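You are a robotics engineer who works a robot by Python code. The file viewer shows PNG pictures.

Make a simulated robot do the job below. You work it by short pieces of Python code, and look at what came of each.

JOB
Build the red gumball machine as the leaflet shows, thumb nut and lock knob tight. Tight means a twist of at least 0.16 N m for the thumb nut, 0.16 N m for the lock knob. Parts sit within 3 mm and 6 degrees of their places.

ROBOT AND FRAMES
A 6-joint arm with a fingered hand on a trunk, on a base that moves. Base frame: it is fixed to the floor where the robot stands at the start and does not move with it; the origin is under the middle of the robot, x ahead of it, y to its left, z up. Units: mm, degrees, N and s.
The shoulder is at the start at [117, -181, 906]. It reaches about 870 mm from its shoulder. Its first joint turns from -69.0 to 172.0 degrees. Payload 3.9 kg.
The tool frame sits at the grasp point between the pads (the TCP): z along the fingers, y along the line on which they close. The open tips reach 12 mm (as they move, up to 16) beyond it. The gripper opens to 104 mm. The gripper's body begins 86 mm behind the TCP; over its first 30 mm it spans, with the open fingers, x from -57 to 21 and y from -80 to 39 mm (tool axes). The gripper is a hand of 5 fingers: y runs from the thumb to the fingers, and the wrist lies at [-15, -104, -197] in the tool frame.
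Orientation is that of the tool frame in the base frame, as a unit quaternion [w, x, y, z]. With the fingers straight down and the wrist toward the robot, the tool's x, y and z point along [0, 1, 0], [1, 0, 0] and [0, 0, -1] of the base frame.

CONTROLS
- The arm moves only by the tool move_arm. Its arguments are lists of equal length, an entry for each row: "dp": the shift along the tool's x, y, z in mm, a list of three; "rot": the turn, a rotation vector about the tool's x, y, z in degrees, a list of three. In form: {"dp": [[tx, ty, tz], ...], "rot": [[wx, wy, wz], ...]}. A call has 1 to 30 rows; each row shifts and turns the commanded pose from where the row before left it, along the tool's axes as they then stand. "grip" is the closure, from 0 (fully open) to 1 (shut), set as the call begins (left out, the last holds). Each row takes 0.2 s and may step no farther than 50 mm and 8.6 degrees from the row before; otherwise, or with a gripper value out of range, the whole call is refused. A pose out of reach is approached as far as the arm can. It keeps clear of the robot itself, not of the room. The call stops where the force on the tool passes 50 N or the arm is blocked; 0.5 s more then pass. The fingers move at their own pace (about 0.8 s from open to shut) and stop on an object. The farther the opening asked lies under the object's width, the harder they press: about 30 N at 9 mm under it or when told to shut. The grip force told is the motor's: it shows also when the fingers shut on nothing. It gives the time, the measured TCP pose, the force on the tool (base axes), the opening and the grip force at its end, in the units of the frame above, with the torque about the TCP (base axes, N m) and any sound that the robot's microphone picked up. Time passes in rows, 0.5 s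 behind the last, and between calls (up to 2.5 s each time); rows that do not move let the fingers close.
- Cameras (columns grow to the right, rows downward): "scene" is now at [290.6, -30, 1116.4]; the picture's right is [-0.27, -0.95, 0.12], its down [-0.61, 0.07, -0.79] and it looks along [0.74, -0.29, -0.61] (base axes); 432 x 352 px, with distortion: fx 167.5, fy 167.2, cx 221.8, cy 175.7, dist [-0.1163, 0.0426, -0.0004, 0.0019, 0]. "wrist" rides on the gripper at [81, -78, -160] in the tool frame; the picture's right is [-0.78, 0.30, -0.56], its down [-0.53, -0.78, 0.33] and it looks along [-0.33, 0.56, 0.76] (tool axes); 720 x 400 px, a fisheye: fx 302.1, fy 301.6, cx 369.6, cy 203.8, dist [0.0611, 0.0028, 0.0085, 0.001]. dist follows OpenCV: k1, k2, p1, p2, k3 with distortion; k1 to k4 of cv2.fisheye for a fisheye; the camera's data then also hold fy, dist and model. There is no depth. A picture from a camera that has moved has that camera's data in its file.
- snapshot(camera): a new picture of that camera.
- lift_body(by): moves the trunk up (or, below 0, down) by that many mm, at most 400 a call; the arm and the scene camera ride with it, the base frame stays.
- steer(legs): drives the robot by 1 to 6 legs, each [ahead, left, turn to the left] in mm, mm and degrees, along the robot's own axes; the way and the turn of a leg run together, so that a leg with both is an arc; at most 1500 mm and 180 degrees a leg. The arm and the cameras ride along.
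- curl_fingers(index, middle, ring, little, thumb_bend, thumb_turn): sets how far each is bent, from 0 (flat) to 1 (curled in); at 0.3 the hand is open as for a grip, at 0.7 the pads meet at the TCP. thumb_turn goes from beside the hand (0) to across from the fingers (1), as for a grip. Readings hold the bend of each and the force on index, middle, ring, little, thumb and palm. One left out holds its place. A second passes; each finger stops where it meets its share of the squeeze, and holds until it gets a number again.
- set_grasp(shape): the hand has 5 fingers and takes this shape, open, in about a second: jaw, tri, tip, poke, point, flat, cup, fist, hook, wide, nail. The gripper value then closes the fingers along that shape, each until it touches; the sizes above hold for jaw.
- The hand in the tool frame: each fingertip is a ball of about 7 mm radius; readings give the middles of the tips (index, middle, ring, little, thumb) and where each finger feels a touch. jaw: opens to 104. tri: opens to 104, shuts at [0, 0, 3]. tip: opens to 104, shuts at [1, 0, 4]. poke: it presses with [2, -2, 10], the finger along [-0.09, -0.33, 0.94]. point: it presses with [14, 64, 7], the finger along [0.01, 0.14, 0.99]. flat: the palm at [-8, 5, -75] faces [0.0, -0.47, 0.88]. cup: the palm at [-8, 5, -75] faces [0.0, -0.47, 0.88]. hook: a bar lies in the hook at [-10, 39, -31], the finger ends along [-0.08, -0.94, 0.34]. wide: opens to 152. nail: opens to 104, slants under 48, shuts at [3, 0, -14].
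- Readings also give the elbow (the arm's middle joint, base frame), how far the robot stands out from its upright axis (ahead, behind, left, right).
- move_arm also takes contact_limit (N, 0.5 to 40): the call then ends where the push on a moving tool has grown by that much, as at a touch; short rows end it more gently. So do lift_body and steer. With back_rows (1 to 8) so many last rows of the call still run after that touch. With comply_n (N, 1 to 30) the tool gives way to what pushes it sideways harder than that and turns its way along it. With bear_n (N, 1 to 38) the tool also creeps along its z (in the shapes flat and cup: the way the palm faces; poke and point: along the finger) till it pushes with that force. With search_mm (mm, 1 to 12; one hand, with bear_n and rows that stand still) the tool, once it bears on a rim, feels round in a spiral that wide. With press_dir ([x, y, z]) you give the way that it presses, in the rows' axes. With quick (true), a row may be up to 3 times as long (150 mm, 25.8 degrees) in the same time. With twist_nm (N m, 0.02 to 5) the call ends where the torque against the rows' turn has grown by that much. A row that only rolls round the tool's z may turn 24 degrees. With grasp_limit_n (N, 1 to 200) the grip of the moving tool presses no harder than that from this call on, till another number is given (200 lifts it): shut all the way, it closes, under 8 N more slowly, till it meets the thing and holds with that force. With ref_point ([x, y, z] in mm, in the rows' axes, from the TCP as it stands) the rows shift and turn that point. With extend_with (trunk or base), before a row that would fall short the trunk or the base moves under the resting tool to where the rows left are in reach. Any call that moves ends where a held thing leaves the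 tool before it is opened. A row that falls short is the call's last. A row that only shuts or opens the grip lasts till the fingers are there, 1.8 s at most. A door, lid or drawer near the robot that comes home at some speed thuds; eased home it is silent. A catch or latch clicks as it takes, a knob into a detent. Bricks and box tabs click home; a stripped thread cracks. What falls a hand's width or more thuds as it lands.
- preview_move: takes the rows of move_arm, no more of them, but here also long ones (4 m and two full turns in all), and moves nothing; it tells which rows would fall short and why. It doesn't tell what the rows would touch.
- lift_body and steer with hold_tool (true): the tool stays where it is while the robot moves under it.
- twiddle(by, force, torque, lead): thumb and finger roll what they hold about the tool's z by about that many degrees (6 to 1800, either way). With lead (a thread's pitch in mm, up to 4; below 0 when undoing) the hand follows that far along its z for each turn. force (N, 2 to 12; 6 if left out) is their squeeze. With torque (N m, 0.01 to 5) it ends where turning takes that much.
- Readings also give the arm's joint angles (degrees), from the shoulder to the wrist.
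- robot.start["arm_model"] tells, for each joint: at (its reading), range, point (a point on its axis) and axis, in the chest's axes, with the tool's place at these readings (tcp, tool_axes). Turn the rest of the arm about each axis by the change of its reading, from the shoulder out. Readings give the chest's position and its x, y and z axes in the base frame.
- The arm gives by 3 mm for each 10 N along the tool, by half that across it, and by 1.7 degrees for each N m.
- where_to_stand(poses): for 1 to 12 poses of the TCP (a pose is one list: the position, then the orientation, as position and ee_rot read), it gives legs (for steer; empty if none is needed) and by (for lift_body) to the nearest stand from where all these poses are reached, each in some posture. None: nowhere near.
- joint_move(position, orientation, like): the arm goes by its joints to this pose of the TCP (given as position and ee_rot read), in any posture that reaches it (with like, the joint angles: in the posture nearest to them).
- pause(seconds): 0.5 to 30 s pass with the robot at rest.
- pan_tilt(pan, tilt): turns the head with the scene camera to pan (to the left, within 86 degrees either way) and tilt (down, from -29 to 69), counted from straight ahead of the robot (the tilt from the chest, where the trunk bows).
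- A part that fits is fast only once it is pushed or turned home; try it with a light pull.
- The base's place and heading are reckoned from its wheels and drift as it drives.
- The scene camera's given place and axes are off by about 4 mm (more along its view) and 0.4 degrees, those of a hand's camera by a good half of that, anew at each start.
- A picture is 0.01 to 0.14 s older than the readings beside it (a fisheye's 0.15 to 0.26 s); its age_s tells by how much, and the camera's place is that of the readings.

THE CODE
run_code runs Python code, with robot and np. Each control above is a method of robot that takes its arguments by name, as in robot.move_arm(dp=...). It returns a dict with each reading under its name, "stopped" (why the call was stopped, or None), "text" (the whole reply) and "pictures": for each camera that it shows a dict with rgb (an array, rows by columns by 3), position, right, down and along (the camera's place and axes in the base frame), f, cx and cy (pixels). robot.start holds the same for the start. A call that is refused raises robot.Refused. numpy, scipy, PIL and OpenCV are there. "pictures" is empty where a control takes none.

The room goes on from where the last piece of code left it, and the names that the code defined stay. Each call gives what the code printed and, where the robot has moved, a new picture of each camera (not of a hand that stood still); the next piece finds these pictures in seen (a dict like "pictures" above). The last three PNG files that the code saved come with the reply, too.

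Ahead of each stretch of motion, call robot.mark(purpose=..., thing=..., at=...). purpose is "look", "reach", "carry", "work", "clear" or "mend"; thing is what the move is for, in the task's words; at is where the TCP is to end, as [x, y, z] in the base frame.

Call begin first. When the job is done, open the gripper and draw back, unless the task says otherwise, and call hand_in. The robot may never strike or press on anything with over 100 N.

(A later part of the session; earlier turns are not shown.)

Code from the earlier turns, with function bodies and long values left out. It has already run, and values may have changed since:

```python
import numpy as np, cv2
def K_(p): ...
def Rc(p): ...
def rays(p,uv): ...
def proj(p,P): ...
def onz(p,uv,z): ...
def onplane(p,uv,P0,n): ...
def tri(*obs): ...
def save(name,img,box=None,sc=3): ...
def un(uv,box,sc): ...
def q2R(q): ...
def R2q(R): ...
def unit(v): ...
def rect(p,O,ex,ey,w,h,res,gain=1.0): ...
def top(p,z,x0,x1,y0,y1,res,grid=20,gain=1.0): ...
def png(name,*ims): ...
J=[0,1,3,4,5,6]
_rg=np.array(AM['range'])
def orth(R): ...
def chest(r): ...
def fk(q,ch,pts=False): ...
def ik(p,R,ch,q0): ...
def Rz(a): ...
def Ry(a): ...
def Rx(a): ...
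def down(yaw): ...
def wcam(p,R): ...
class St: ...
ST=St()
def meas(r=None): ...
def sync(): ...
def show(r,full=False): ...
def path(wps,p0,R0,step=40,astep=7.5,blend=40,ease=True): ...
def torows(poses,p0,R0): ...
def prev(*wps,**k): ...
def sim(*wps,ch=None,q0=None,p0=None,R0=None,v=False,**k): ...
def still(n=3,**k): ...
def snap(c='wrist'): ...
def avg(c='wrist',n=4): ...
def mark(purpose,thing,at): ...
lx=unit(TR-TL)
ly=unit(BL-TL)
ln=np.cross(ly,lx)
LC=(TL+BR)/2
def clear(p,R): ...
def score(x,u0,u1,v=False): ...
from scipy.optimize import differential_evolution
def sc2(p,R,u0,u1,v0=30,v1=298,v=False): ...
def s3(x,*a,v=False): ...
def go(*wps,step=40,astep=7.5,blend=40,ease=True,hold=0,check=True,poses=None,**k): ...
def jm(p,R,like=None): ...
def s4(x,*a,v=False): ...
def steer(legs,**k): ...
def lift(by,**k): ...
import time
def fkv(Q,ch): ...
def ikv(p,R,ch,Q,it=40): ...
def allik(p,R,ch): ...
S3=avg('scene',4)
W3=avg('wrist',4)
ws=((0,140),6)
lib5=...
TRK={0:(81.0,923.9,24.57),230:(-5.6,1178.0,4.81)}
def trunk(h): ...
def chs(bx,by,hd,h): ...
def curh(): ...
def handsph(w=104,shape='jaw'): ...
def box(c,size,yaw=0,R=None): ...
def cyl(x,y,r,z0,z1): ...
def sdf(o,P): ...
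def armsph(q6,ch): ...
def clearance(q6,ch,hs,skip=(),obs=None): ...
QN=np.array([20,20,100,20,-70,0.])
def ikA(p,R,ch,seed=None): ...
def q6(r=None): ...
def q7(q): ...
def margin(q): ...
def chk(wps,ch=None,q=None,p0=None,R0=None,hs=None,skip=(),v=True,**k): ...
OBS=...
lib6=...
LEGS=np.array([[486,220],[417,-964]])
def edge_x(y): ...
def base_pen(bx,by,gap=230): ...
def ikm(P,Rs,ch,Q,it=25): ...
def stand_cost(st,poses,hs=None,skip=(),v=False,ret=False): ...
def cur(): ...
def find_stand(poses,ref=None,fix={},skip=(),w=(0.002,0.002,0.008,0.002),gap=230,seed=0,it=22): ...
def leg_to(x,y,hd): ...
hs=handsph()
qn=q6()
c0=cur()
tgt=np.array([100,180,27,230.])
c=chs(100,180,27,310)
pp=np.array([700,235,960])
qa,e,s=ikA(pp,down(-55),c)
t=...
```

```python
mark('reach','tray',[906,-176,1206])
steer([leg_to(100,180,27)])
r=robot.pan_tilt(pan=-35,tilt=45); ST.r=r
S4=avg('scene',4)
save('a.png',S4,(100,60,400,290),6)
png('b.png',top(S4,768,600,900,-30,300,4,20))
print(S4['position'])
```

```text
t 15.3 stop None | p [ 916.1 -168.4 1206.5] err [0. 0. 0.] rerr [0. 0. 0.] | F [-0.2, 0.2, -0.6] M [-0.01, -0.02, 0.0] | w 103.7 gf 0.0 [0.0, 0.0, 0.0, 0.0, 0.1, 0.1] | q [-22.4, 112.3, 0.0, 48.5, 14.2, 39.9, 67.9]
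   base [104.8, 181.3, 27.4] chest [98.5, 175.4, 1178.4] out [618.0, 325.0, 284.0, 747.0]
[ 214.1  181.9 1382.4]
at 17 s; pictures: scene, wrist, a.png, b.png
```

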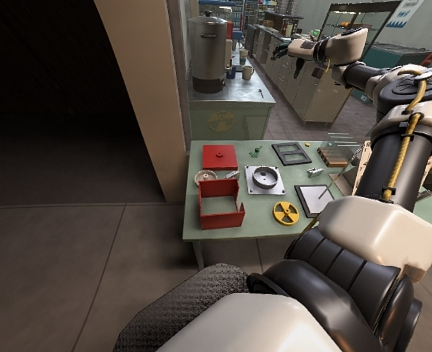

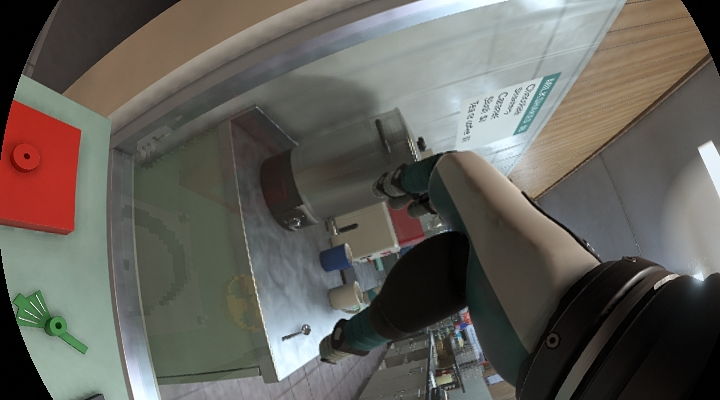

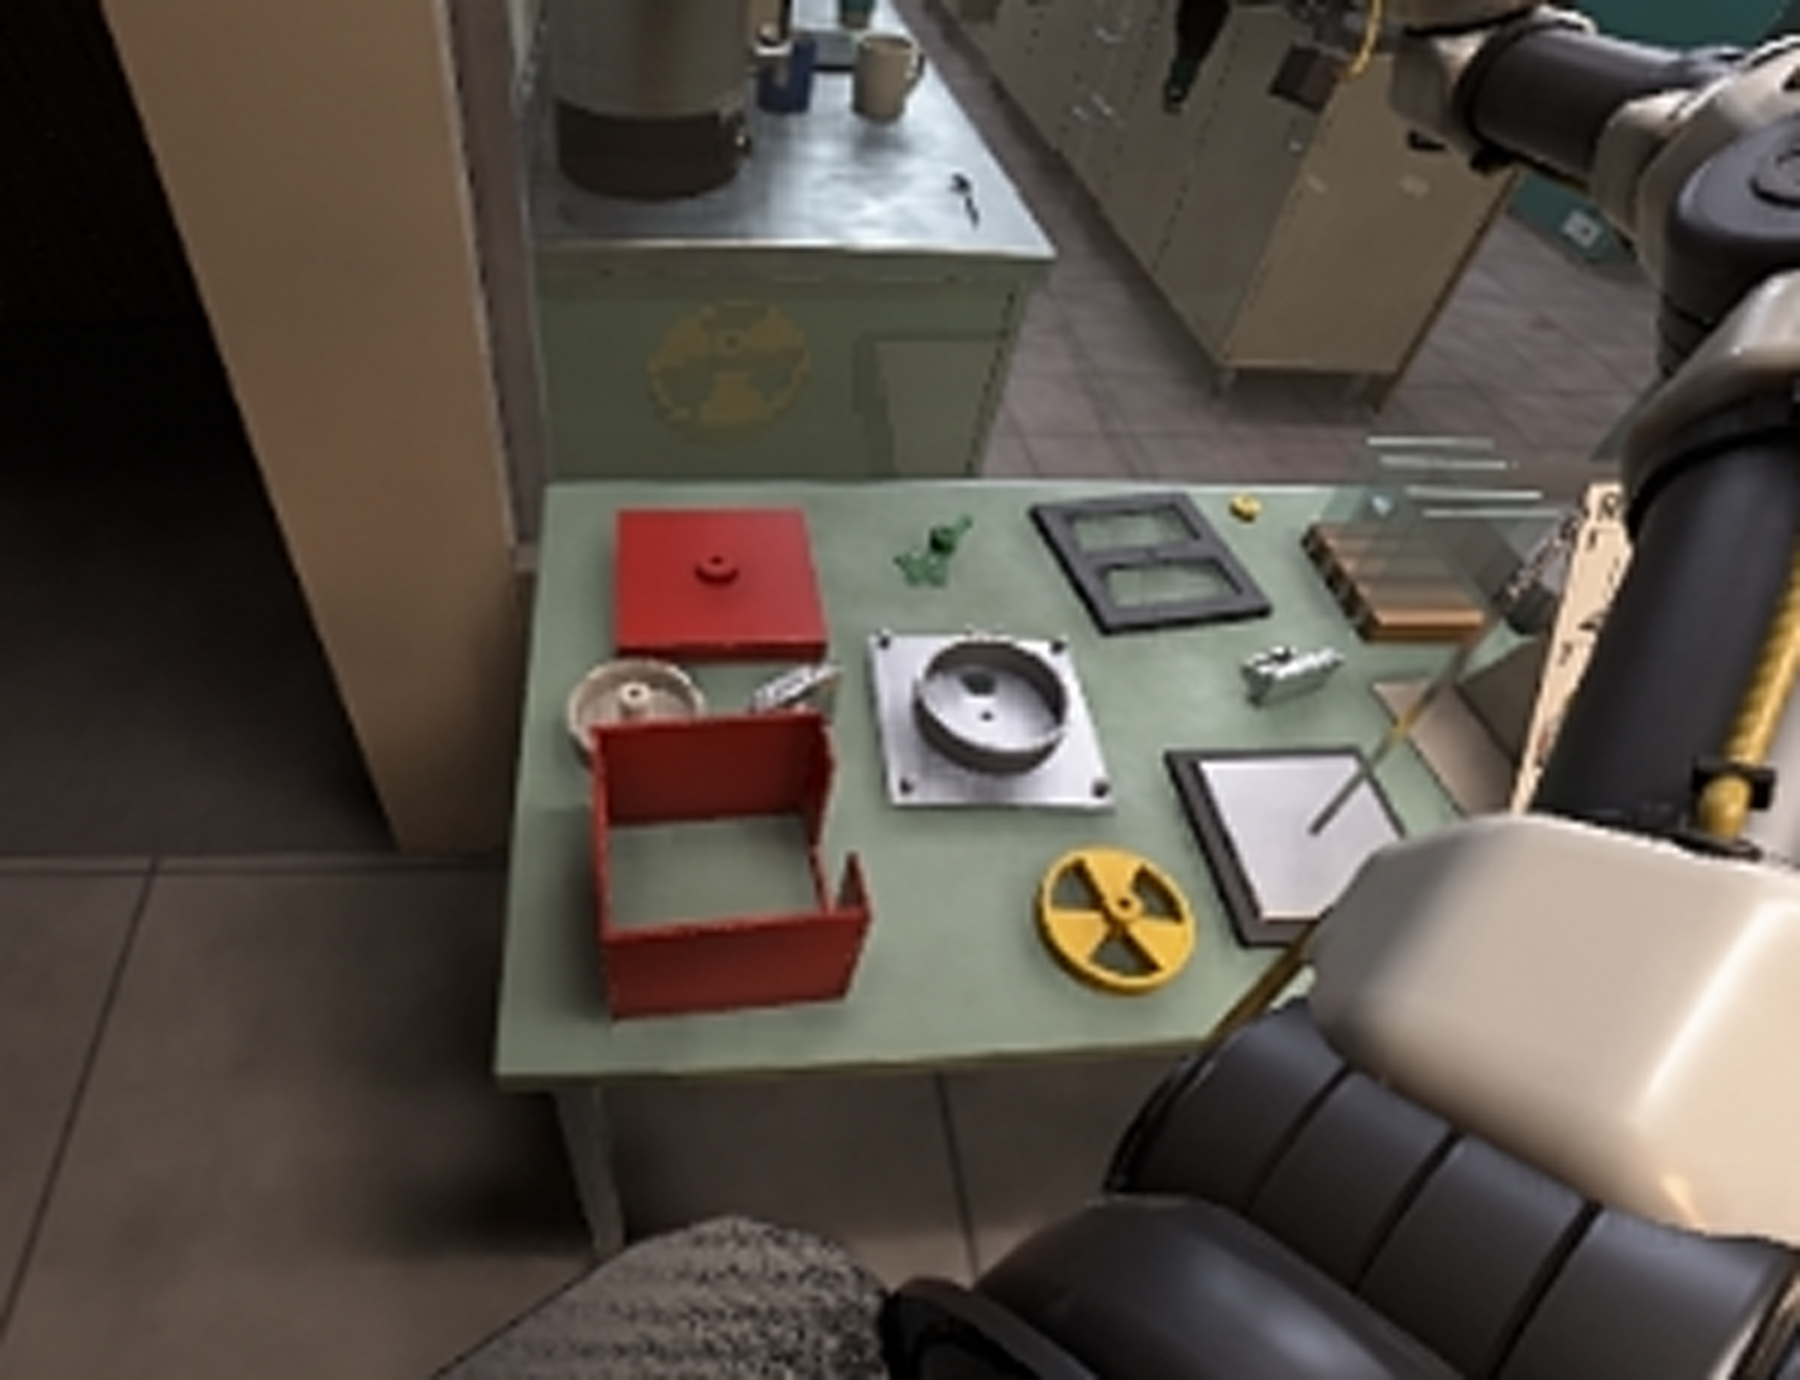

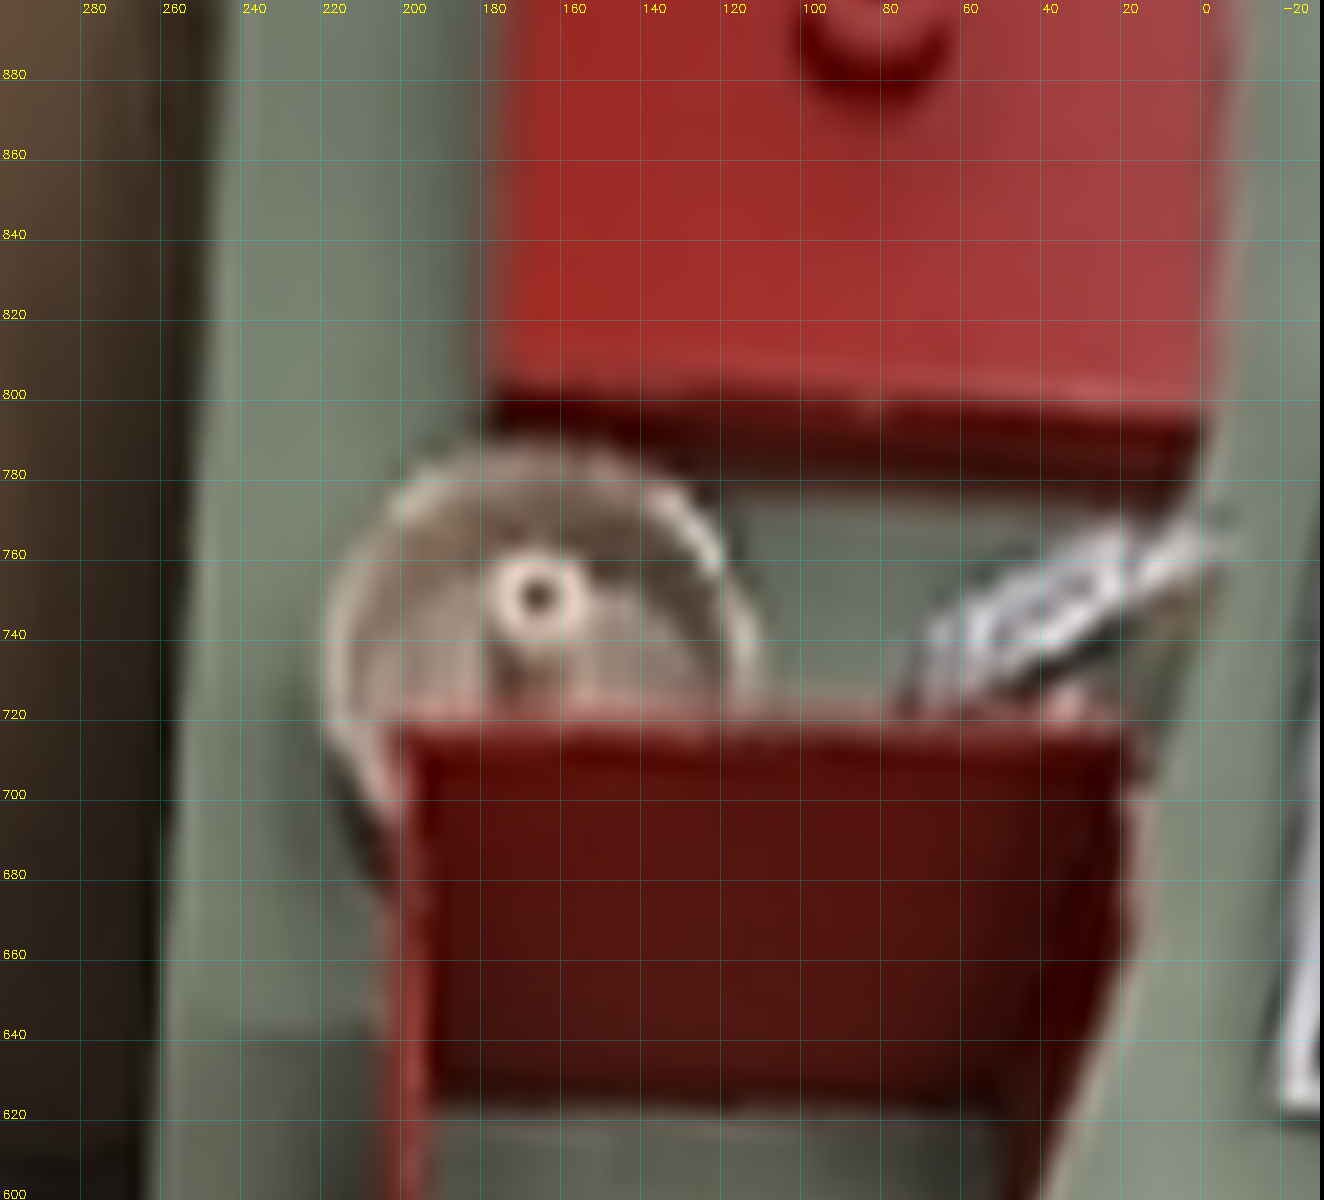

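```python
b4=((100,60),6)
print('wall',onz(S4,un([(400,850),(490,850),(520,572)],*b4),0)); print('knob',onz(S4,un((1380,503),*b4),755),'box',onz(S4,un((1515,628),*b4),742))
W4=seen['wrist']
print('hub',tri((S4,un((633,692),*b4)),(S3,un((520,853),*ws))))
print('body top',tri((S4,un((823,712),*b4)),(S3,un((660,852),*ws))),tri((S4,un((598,727),*b4)),(S3,un((347,921),*ws))))
def tl(yaw,a=35): return down(yaw)@Ry(a)
OBS['body']=box([556,116,797],[160,160,114],0); OBS['glass']=box([1130,-300,1200],[20,3000,2400],-3.3)
bx,by,hd,_=cur()
for h in(230,280):
  for yaw in(15,25,35,45):
    p=np.array([733,166,782.]); print(h,yaw,end=' ')
    chk([(p,tl(yaw))],chs(bx,by,hd,h),p0=p+[0,0,200],R0=tl(yaw),hs=handsph(50,'tip'))
for hd2 in(-30,-20,-10):
  for h in(230,280,330):
    for yaw in(-70,-50,-30):
        p=np.array([570,-356,798.]); print(hd2,h,yaw,end=' ')
        chk([(p,tl(yaw))],chs(bx,by,hd2,h),p0=p+[0,0,345],R0=tl(yaw),hs=handsph(24,'tip'))
```

```text
wall [[1119.77  541.43    0.  ]
 [1107.37  396.91    0.  ]
 [1767.63  355.92    0.  ]]
knob [ 969.8  -664.02  755.  ] box [ 784.12 -715.77  742.  ]
hub (array([732.26, 166.85, 791.59]), [0.8, 0.8])
body top (array([643.43,  40.6 , 861.17]), [1.9, 1.9]) (array([640.76, 193.52, 865.62]), [2.4, 2.4])
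230 15 err 0.0 sv 65 margin 31 dq 4 q [ 15.  30.  96.  50. -60.  25.] {'coin': (15, 33), 'body': (28, 1), 'lid': (31, 8), 'table': (33, 37)}
230 25 err 0.0 sv 69 margin 34 dq 4 q [ 19.  32.  90.  60. -64.  12.] {'coin': (11, 33), 'lid': (26, 8), 'table': (33, 37), 'body': (38, 47)}
230 35 err 0.0 sv 72 margin 29 dq 4 q [ 25.  32.  83.  68. -71.  -1.] {'coin': (14, 33), 'lid': (21, 30), 'table': (33, 37), 'body': (42, 47)}
230 45 err 0.0 sv 70 margin 21 dq 5 q [ 32.  31.  74.  71. -79. -13.] {'lid': (16, 30), 'coin': (22, 33), 'table': (33, 37), 'body': (44, 46)}
280 15 err 0.0 sv 75 margin 38 dq 5 q [ 15.  25.  84.  50. -55.  16.] {'coin': (15, 33), 'body': (28, 1), 'lid': (31, 8), 'table': (33, 37)}
280 25 err 0.0 sv 72 margin 36 dq 5 q [ 20.  27.  77.  60. -61.   2.] {'coin': (11, 33), 'lid': (26, 8), 'table': (33, 37), 'body': (44, 1)}
280 35 err 0.0 sv 65 margin 31 dq 6 q [ 26.  27.  68.  66. -68. -12.] {'coin': (14, 33), 'lid': (21, 30), 'table': (33, 37), 'body': (51, 47)}
280 45 err 0.0 sv 50 margin 24 dq 7 q [ 35.  26.  55.  68. -76. -25.] {'lid': (16, 30), 'coin': (22, 33), 'table': (33, 37), 'body': (59, 47)}
-30 230 -70 err 0.0 sv 93 margin 13 dq 6 q [ 32.   3.  79.   1. -57.  52.] {'rod': (8, 23), 'table': (49, 37), 'wheel': (111, 35), 'chute': (114, 21)}
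-30 230 -50 err 0.0 sv 88 margin 14 dq 6 q [ 36.  10.  75.  26. -60.  27.] {'rod': (8, 23), 'table': (49, 37), 'leaflet': (94, 8), 'chute': (111, 21)}
-30 230 -30 err 0.0 sv 65 margin 14 dq 5 q [ 46.  14.  60.  46. -67.   1.] {'rod': (8, 23), 'table': (49, 37), 'leaflet': (77, 8), 'chute': (103, 19)}
-30 280 -70 err 0.0 sv 78 margin 21 dq 7 q [ 31.   2.  64.   0. -45.  52.] {'rod': (8, 23), 'table': (49, 37), 'wheel': (111, 35), 'chute': (114, 21)}
-30 280 -50 err 0.0 sv 69 margin 21 dq 6 q [ 36.   9.  59.  29. -50.  20.] {'rod': (8, 23), 'table': (49, 37), 'leaflet': (94, 8), 'chute': (111, 21)}
-30 280 -30 err 0.0 sv 23 margin 20 dq 10 q [ 52.  13.  33.  51. -56. -14.] {'rod': (8, 23), 'table': (49, 37), 'leaflet': (77, 8), 'chute': (103, 19)}
-30 330 -70 err 0.0 sv 61 margin 25 dq 8 q [ 32.   2.  51.  -0. -34.  52.] {'rod': (8, 23), 'table': (49, 37), 'wheel': (111, 35), 'chute': (114, 21)}
-30 330 -50 err 0.0 sv 47 margin 26 dq 9 q [ 39.   8.  44.  34. -40.  12.] {'rod': (8, 23), 'table': (49, 37), 'leaflet': (94, 8), 'chute': (111, 21)}
-30 330 -30 err 282.2 sv 25 margin 0 dq 33 q [ 51.  12.  25.  54. -49. -20.] {'rod': (1, 20), 'table': (56, 37), 'leaflet': (83, 8), 'wheel': (112, 37)}
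-20 230 -70 err 0.0 sv 81 margin 8 dq 6 q [ 23.  16.  88.   6. -58.  63.] {'rod': (8, 23), 'table': (49, 37), 'wheel': (111, 35), 'chute': (114, 21)}
-20 230 -50 err 0.0 sv 79 margin 12 dq 6 q [ 26.  24.  85.  32. -58.  38.] {'rod': (8, 23), 'table': (49, 37), 'leaflet': (94, 8), 'chute': (111, 21)}
-20 230 -30 err 0.0 sv 72 margin 13 dq 6 q [ 34.  29.  73.  55. -64.  10.] {'rod': (8, 23), 'table': (49, 37), 'leaflet': (77, 8), 'chute': (103, 19)}
-20 280 -70 err 0.0 sv 82 margin 16 dq 7 q [ 22.  14.  75.   4. -48.  61.] {'rod': (8, 23), 'table': (49, 37), 'wheel': (111, 35), 'chute': (114, 21)}
-20 280 -50 err 0.0 sv 72 margin 20 dq 6 q [ 25.  21.  71.  33. -49.  31.] {'rod': (8, 23), 'table': (49, 37), 'leaflet': (94, 8), 'chute': (111, 21)}
-20 280 -30 err 0.0 sv 53 margin 20 dq 7 q [ 36.  25.  55.  56. -58.  -2.] {'rod': (8, 23), 'table': (49, 37), 'leaflet': (77, 8), 'chute': (103, 19)}
-20 330 -70 err 0.0 sv 67 margin 22 dq 7 q [ 22.  12.  63.   3. -38.  61.] {'rod': (8, 23), 'table': (49, 37), 'wheel': (111, 35), 'chute': (114, 21)}
-20 330 -50 err 0.0 sv 58 margin 26 dq 8 q [ 27.  19.  59.  36. -42.  24.] {'rod': (8, 23), 'table': (49, 37), 'leaflet': (94, 8), 'chute': (111, 21)}
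-20 330 -30 err 0.0 sv 22 margin 25 dq 12 q [ 43.  23.  34.  61. -51. -17.] {'rod': (8, 23), 'table': (49, 37), 'leaflet': (77, 8), 'chute': (103, 19)}
-10 230 -70 err 0.0 sv 45 margin 9 dq 8 q [ 10.  33.  95.  11. -56.  80.] {'rod': (8, 23), 'table': (49, 37), 'wheel': (111, 35), 'chute': (114, 21)}
-10 230 -50 err 0.0 sv 35 margin 22 dq 9 q [ 10.  42.  92.  38. -48.  55.] {'rod': (8, 23), 'table': (49, 37), 'leaflet': (94, 8), 'chute': (111, 21)}
-10 230 -30 err 0.0 sv 44 margin 22 dq 9 q [ 18.  46.  82.  68. -53.  19.] {'rod': (8, 23), 'table': (49, 37), 'leaflet': (77, 8), 'chute': (103, 19)}
-10 280 -70 err 0.0 sv 56 margin 17 dq 7 q [ 10.  27.  83.   7. -47.  76.] {'rod': (8, 23), 'table': (49, 37), 'wheel': (111, 35), 'chute': (114, 21)}
-10 280 -50 err 0.0 sv 50 margin 29 dq 7 q [ 11.  35.  80.  37. -44.  45.] {'rod': (8, 23), 'table': (49, 37), 'leaflet': (94, 8), 'chute': (111, 21)}
-10 280 -30 err 0.0 sv 54 margin 29 dq 6 q [ 21.  39.  67.  66. -52.   8.] {'rod': (8, 23), 'table': (49, 37), 'leaflet': (77, 8), 'chute': (103, 19)}
-10 330 -70 err 0.0 sv 58 margin 25 dq 7 q [ 11.  24.  72.   4. -38.  75.] {'rod': (8, 23), 'table': (49, 37), 'wheel': (111, 35), 'chute': (114, 21)}
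-10 330 -50 err 0.0 sv 52 margin 38 dq 7 q [ 14.  31.  70.  39. -38.  37.] {'rod': (8, 23), 'table': (49, 37), 'leaflet': (94, 8), 'chute': (111, 21)}
-10 330 -30 err 0.0 sv 44 margin 37 dq 9 q [ 25.  35.  54.  69. -48.  -4.] {'rod': (8, 23), 'table': (49, 37), 'leaflet': (77, 8), 'chute': (103, 19)}
at 17 s; pictures: none, as the robot has not moved
```

```python
ch=chest(ST.r); qn=q6()
def jlin(q0,q1,ch,hs):
    P=[];cl=[]
    for t in np.linspace(0,1,21):
        q=q0+(q1-q0)*t; C=clearance(q,ch,hs); P.append(fkv(q,ch)[0][0]); cl.append(min((round(v[0]),k) for k,v in C.items()))
    P=np.array(P); u=unit(P[-1]-P[0]); d=P-P[0]; dev=np.linalg.norm(d-np.outer(d@u,u),axis=1)
    print('dev',dev.max().round(),'zmin',P[:,2].min().round(),'xmax',P[:,0].max().round(),'cl',min(cl))
for z in (960,1000,1050,1100):
    pp=np.array([733,166,z]); qa,e,s=ikA(pp,tl(15),ch); print(z,qa,e,s); jlin(qn,qa,ch,handsph(104,'tip'))
print(allik([733,166,1000],tl(15),ch))
```

```text
960 [ 25.85  41.73 111.72  55.72 -77.42  43.59] 1.2151371812833477e-13 68.16877664934013
dev 175.0 zmin 931.0 xmax 920.0 cl (60, 'rod')
1000 [ 30.7   43.13 112.85  57.79 -82.09  46.2 ] 1.0671243702022584e-13 63.71708133539073
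dev 164.0 zmin 965.0 xmax 921.0 cl (66, 'rod')
1050 [ 38.09  43.43 112.94  59.85 -88.82  48.53] 6.882625448006735e-14 60.99783015572822
dev 153.0 zmin 1003.0 xmax 922.0 cl (70, 'rod')
1100 [ 46.75  42.01 111.55  60.82 -96.47  49.89] 8.591606195240399e-15 61.304380687288614
dev 144.0 zmin 1035.0 xmax 923.0 cl (72, 'rod')
[(array([ 30.7 ,  43.13, 112.85,  57.79, -82.09,  46.2 ]), np.float64(63.717081335390745)), (array([ -30.02,  142.35,   95.07, -144.23,  -15.99,  -39.87]), np.float64(44.20950651860535)), (array([-26.84, 135.23, 113.57, 114.69,   5.38,  53.99]), np.float64(15.172384001867677)), (array([  33.18,   51.41,   90.51, -109.47,   73.14, -152.8 ]), np.float64(73.13788499690585)), (array([-28.16, 121.65, 109.97,  37.13,   1.5 , 118.62]), np.float64(5.594185737466923)), (array([-29.17, 120.66, 106.01,  16.25,   4.84, 138.31]), np.float64(6.632723327293874))]
at 17 s; pictures: none, as the robot has not moved
```

```python
pp=np.array([733,166,1000.]); qa,e,s=ikA(pp,tl(15),ch)
mark('reach','tray',pp)
r=robot.set_grasp(shape='tip'); ST.r=r; print(r['fingertips'],r['bend'])
jm(pp,tl(15),q7(qa))
W5=avg('wrist',4); S5=avg('scene',4)
save('a.png',W5,None,2); save('b.png',S5,(140,90,330,260),8)
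```

```text
[[0.5, 58.7, 1.6], [-9.5, -2.0, -45.9], [-24.9, -7.0, -53.5], [-36.0, -9.1, -56.0], [-0.4, -59.0, 1.6]] [0.31, 0.92, 0.94, 0.92, 0.33, 0.97]
t 21.2 stop None | p [732.9 165.3 999.6] err [-0.1 -0.7 -0.4] rerr [-0.11 -0.05  0.25] | F [-0.1, -0.7, -0.5] M [0.0, 0.01, -0.01] | w 97.5 gf 0.1 [0.1, 0.1, 0.0, 0.0, 0.0, 0.0] | q [-28.0, 121.8, 0.0, 110.4, 39.6, 1.2, 116.1]
at 26 s; pictures: scene, wrist, a.png, b.png
```

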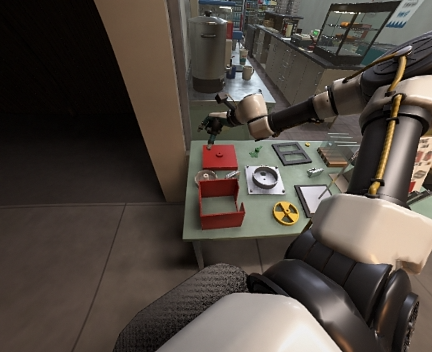

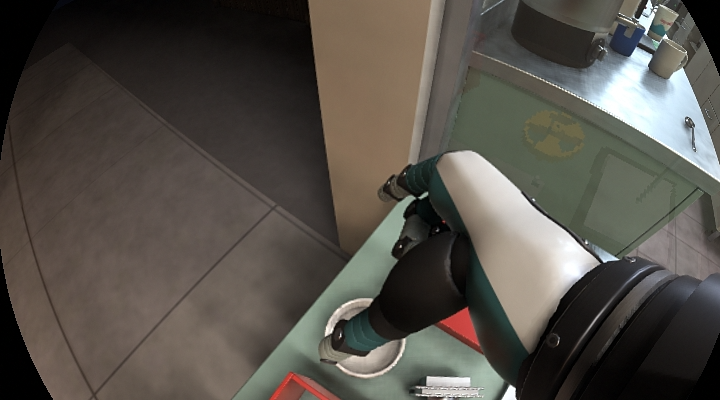

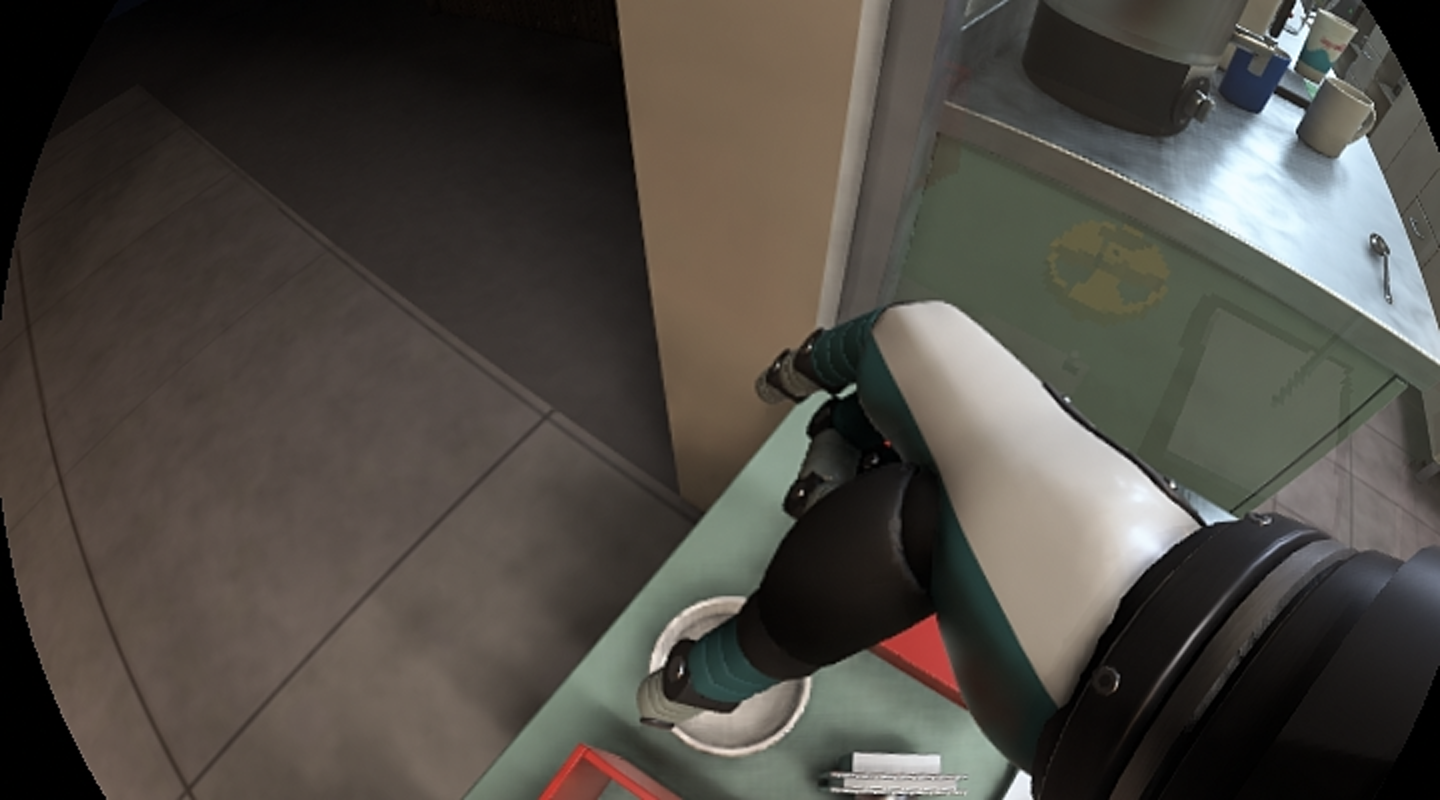

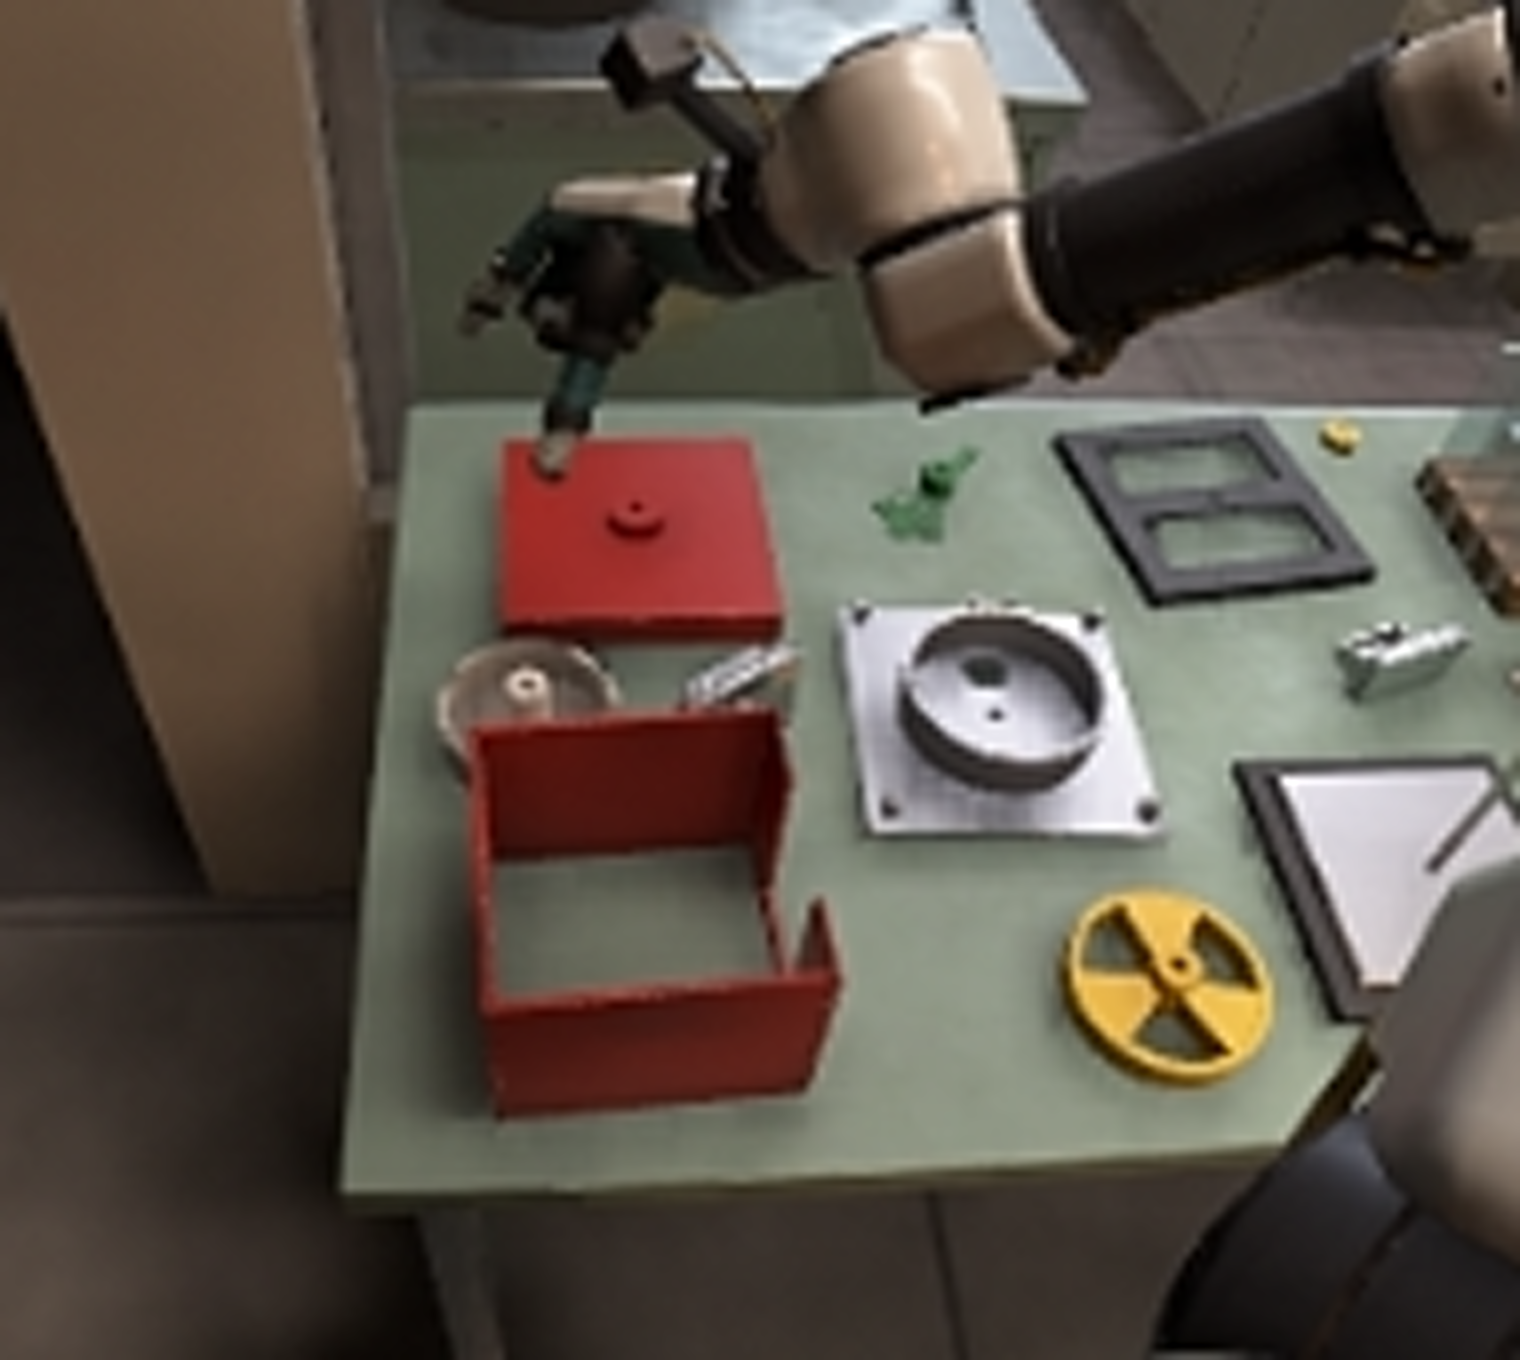

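```python
ch=chest(ST.r); qn=q6(); hs=handsph(60,'tip')
def jdev(q0,q1,ch):
    T=np.linspace(0,1,21)[:,None]; P=fkv(q0+(q1-q0)*T,ch)[0]; L=P[0]+(P[-1]-P[0])*T
    return np.linalg.norm(P-L,axis=1).max().round(),(P[:,2].min()-min(P[0,2],P[-1,2])).round()
print('last',jdev(np.array([-22.4,112.3,48.5,14.2,39.9,67.9]),qa,ch),jdev(np.array([-22.4,112.3,48.5,14.2,39.9,67.9]),qn,ch))
c0=chest(robot.start)
print('first',jdev(np.array([103.6,100.1,127.2,121.3,-115.4,36.7]),np.array([65,88.3,73.75,99.3,-59.6,-53.1]),c0),jdev(np.array([103.6,100.1,127.2,121.3,-115.4,36.7]),np.array([38.6,97.2,51.7,-41.6,52.2,94.1]),c0))
for z in(1000,950,900):
    q,e,s=ikA([733,166,z],tl(15),ch); print(z,jdev(qn,q,ch)); jlin(qn,q,ch,hs)
sim((np.array([733,166,782]),tl(15)),v=True)
```

```text
last (np.float64(209.0), np.float64(-35.0)) (np.float64(57.0), np.float64(0.0))
first (np.float64(87.0), np.float64(0.0)) (np.float64(322.0), np.float64(0.0))
1000 (np.float64(149.0), np.float64(-9.0))
dev 91.0 zmin 991.0 xmax 800.0 cl (132, 'body')
950 (np.float64(149.0), np.float64(-3.0))
dev 148.0 zmin 947.0 xmax 797.0 cl (105, 'body')
900 (np.float64(156.0), np.float64(-0.0))
dev 154.0 zmin 900.0 xmax 797.0 cl (68, 'body')
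[733.   166.   981.83] [-30.55 120.97   0.   107.7   27.09   3.19 127.37] 6.7 [ 457.24 -159.9  1295.12  665.54   16.38 1140.92]
[733.  166.  945.5] [-36.36 137.95   0.   111.54 120.69  13.96  47.95] 0.0 [ 482.85  -76.46 1338.91  664.52   17.84 1098.43]
[733.   166.   909.17] [-43.2  139.99   0.   109.58 121.65  19.82  47.29] 0.0 [ 500.14  -57.4  1320.96  664.52   17.84 1062.1 ]
[733.   166.   872.83] [-50.29 142.35   0.   106.94 122.1   25.56  47.72] 0.0 [ 516.17  -37.09 1298.99  664.52   17.84 1025.76]
[733.  166.  836.5] [-57.52 144.93   0.   103.57 122.53  30.94  48.78] 0.0 [ 529.91  -16.34 1272.93  664.52   17.84  989.43]
[733.   166.   800.17] [-64.74 147.     0.    99.34 121.8   35.74  50.9 ] 2.2 [ 540.18    0.19 1242.59  665.31   15.14  953.09]
[733. 166. 782.] [-66.   147.     0.    98.88 121.86  35.89  50.53] 11.7 [ 541.46    0.87 1236.64  663.24   12.47  945.57]
rows 7 maxerr 11.7 qend [-66.   147.     0.    98.88 121.86  35.89  50.53] qmin [-66.   120.97   0.    98.88  27.09   3.19  47.29] qmax [-30.55 147.     0.   111.54 122.53  35.89 127.37] maxstep 93.60230483836887
at 26 s; pictures: none, as the robot has not moved
```

```python
pp=np.array([733,166,940.]); qa,e,s=ikA(pp,tl(15),ch); print(qa,jdev(qn,qa,ch))
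mark('reach','tray',pp)
jm(pp,tl(15),q7(qa))
W6=avg('wrist',4); S6=avg('scene',4)
save('a.png',W6,(240,160,540,400),5); save('b.png',S6,(140,90,330,260),8)
```

```text
[ 23.71  40.89 110.81  54.81 -75.13  42.06] (np.float64(150.0), np.float64(-2.0))
t 30.3 stop None | p [734.4 165.9 940.6] err [ 1.4 -0.1  0.6] rerr [-0.21  0.07  0.12] | F [-0.4, 0.4, 0.5] M [-0.01, 0.02, -0.02] | w 97.5 gf 0.1 [0.1, 0.0, 0.0, 0.1, 0.1, 0.0] | q [23.7, 40.5, 0.0, 110.8, 54.5, -75.3, 42.0]
at 35 s; pictures: scene, wrist, a.png, b.png
```

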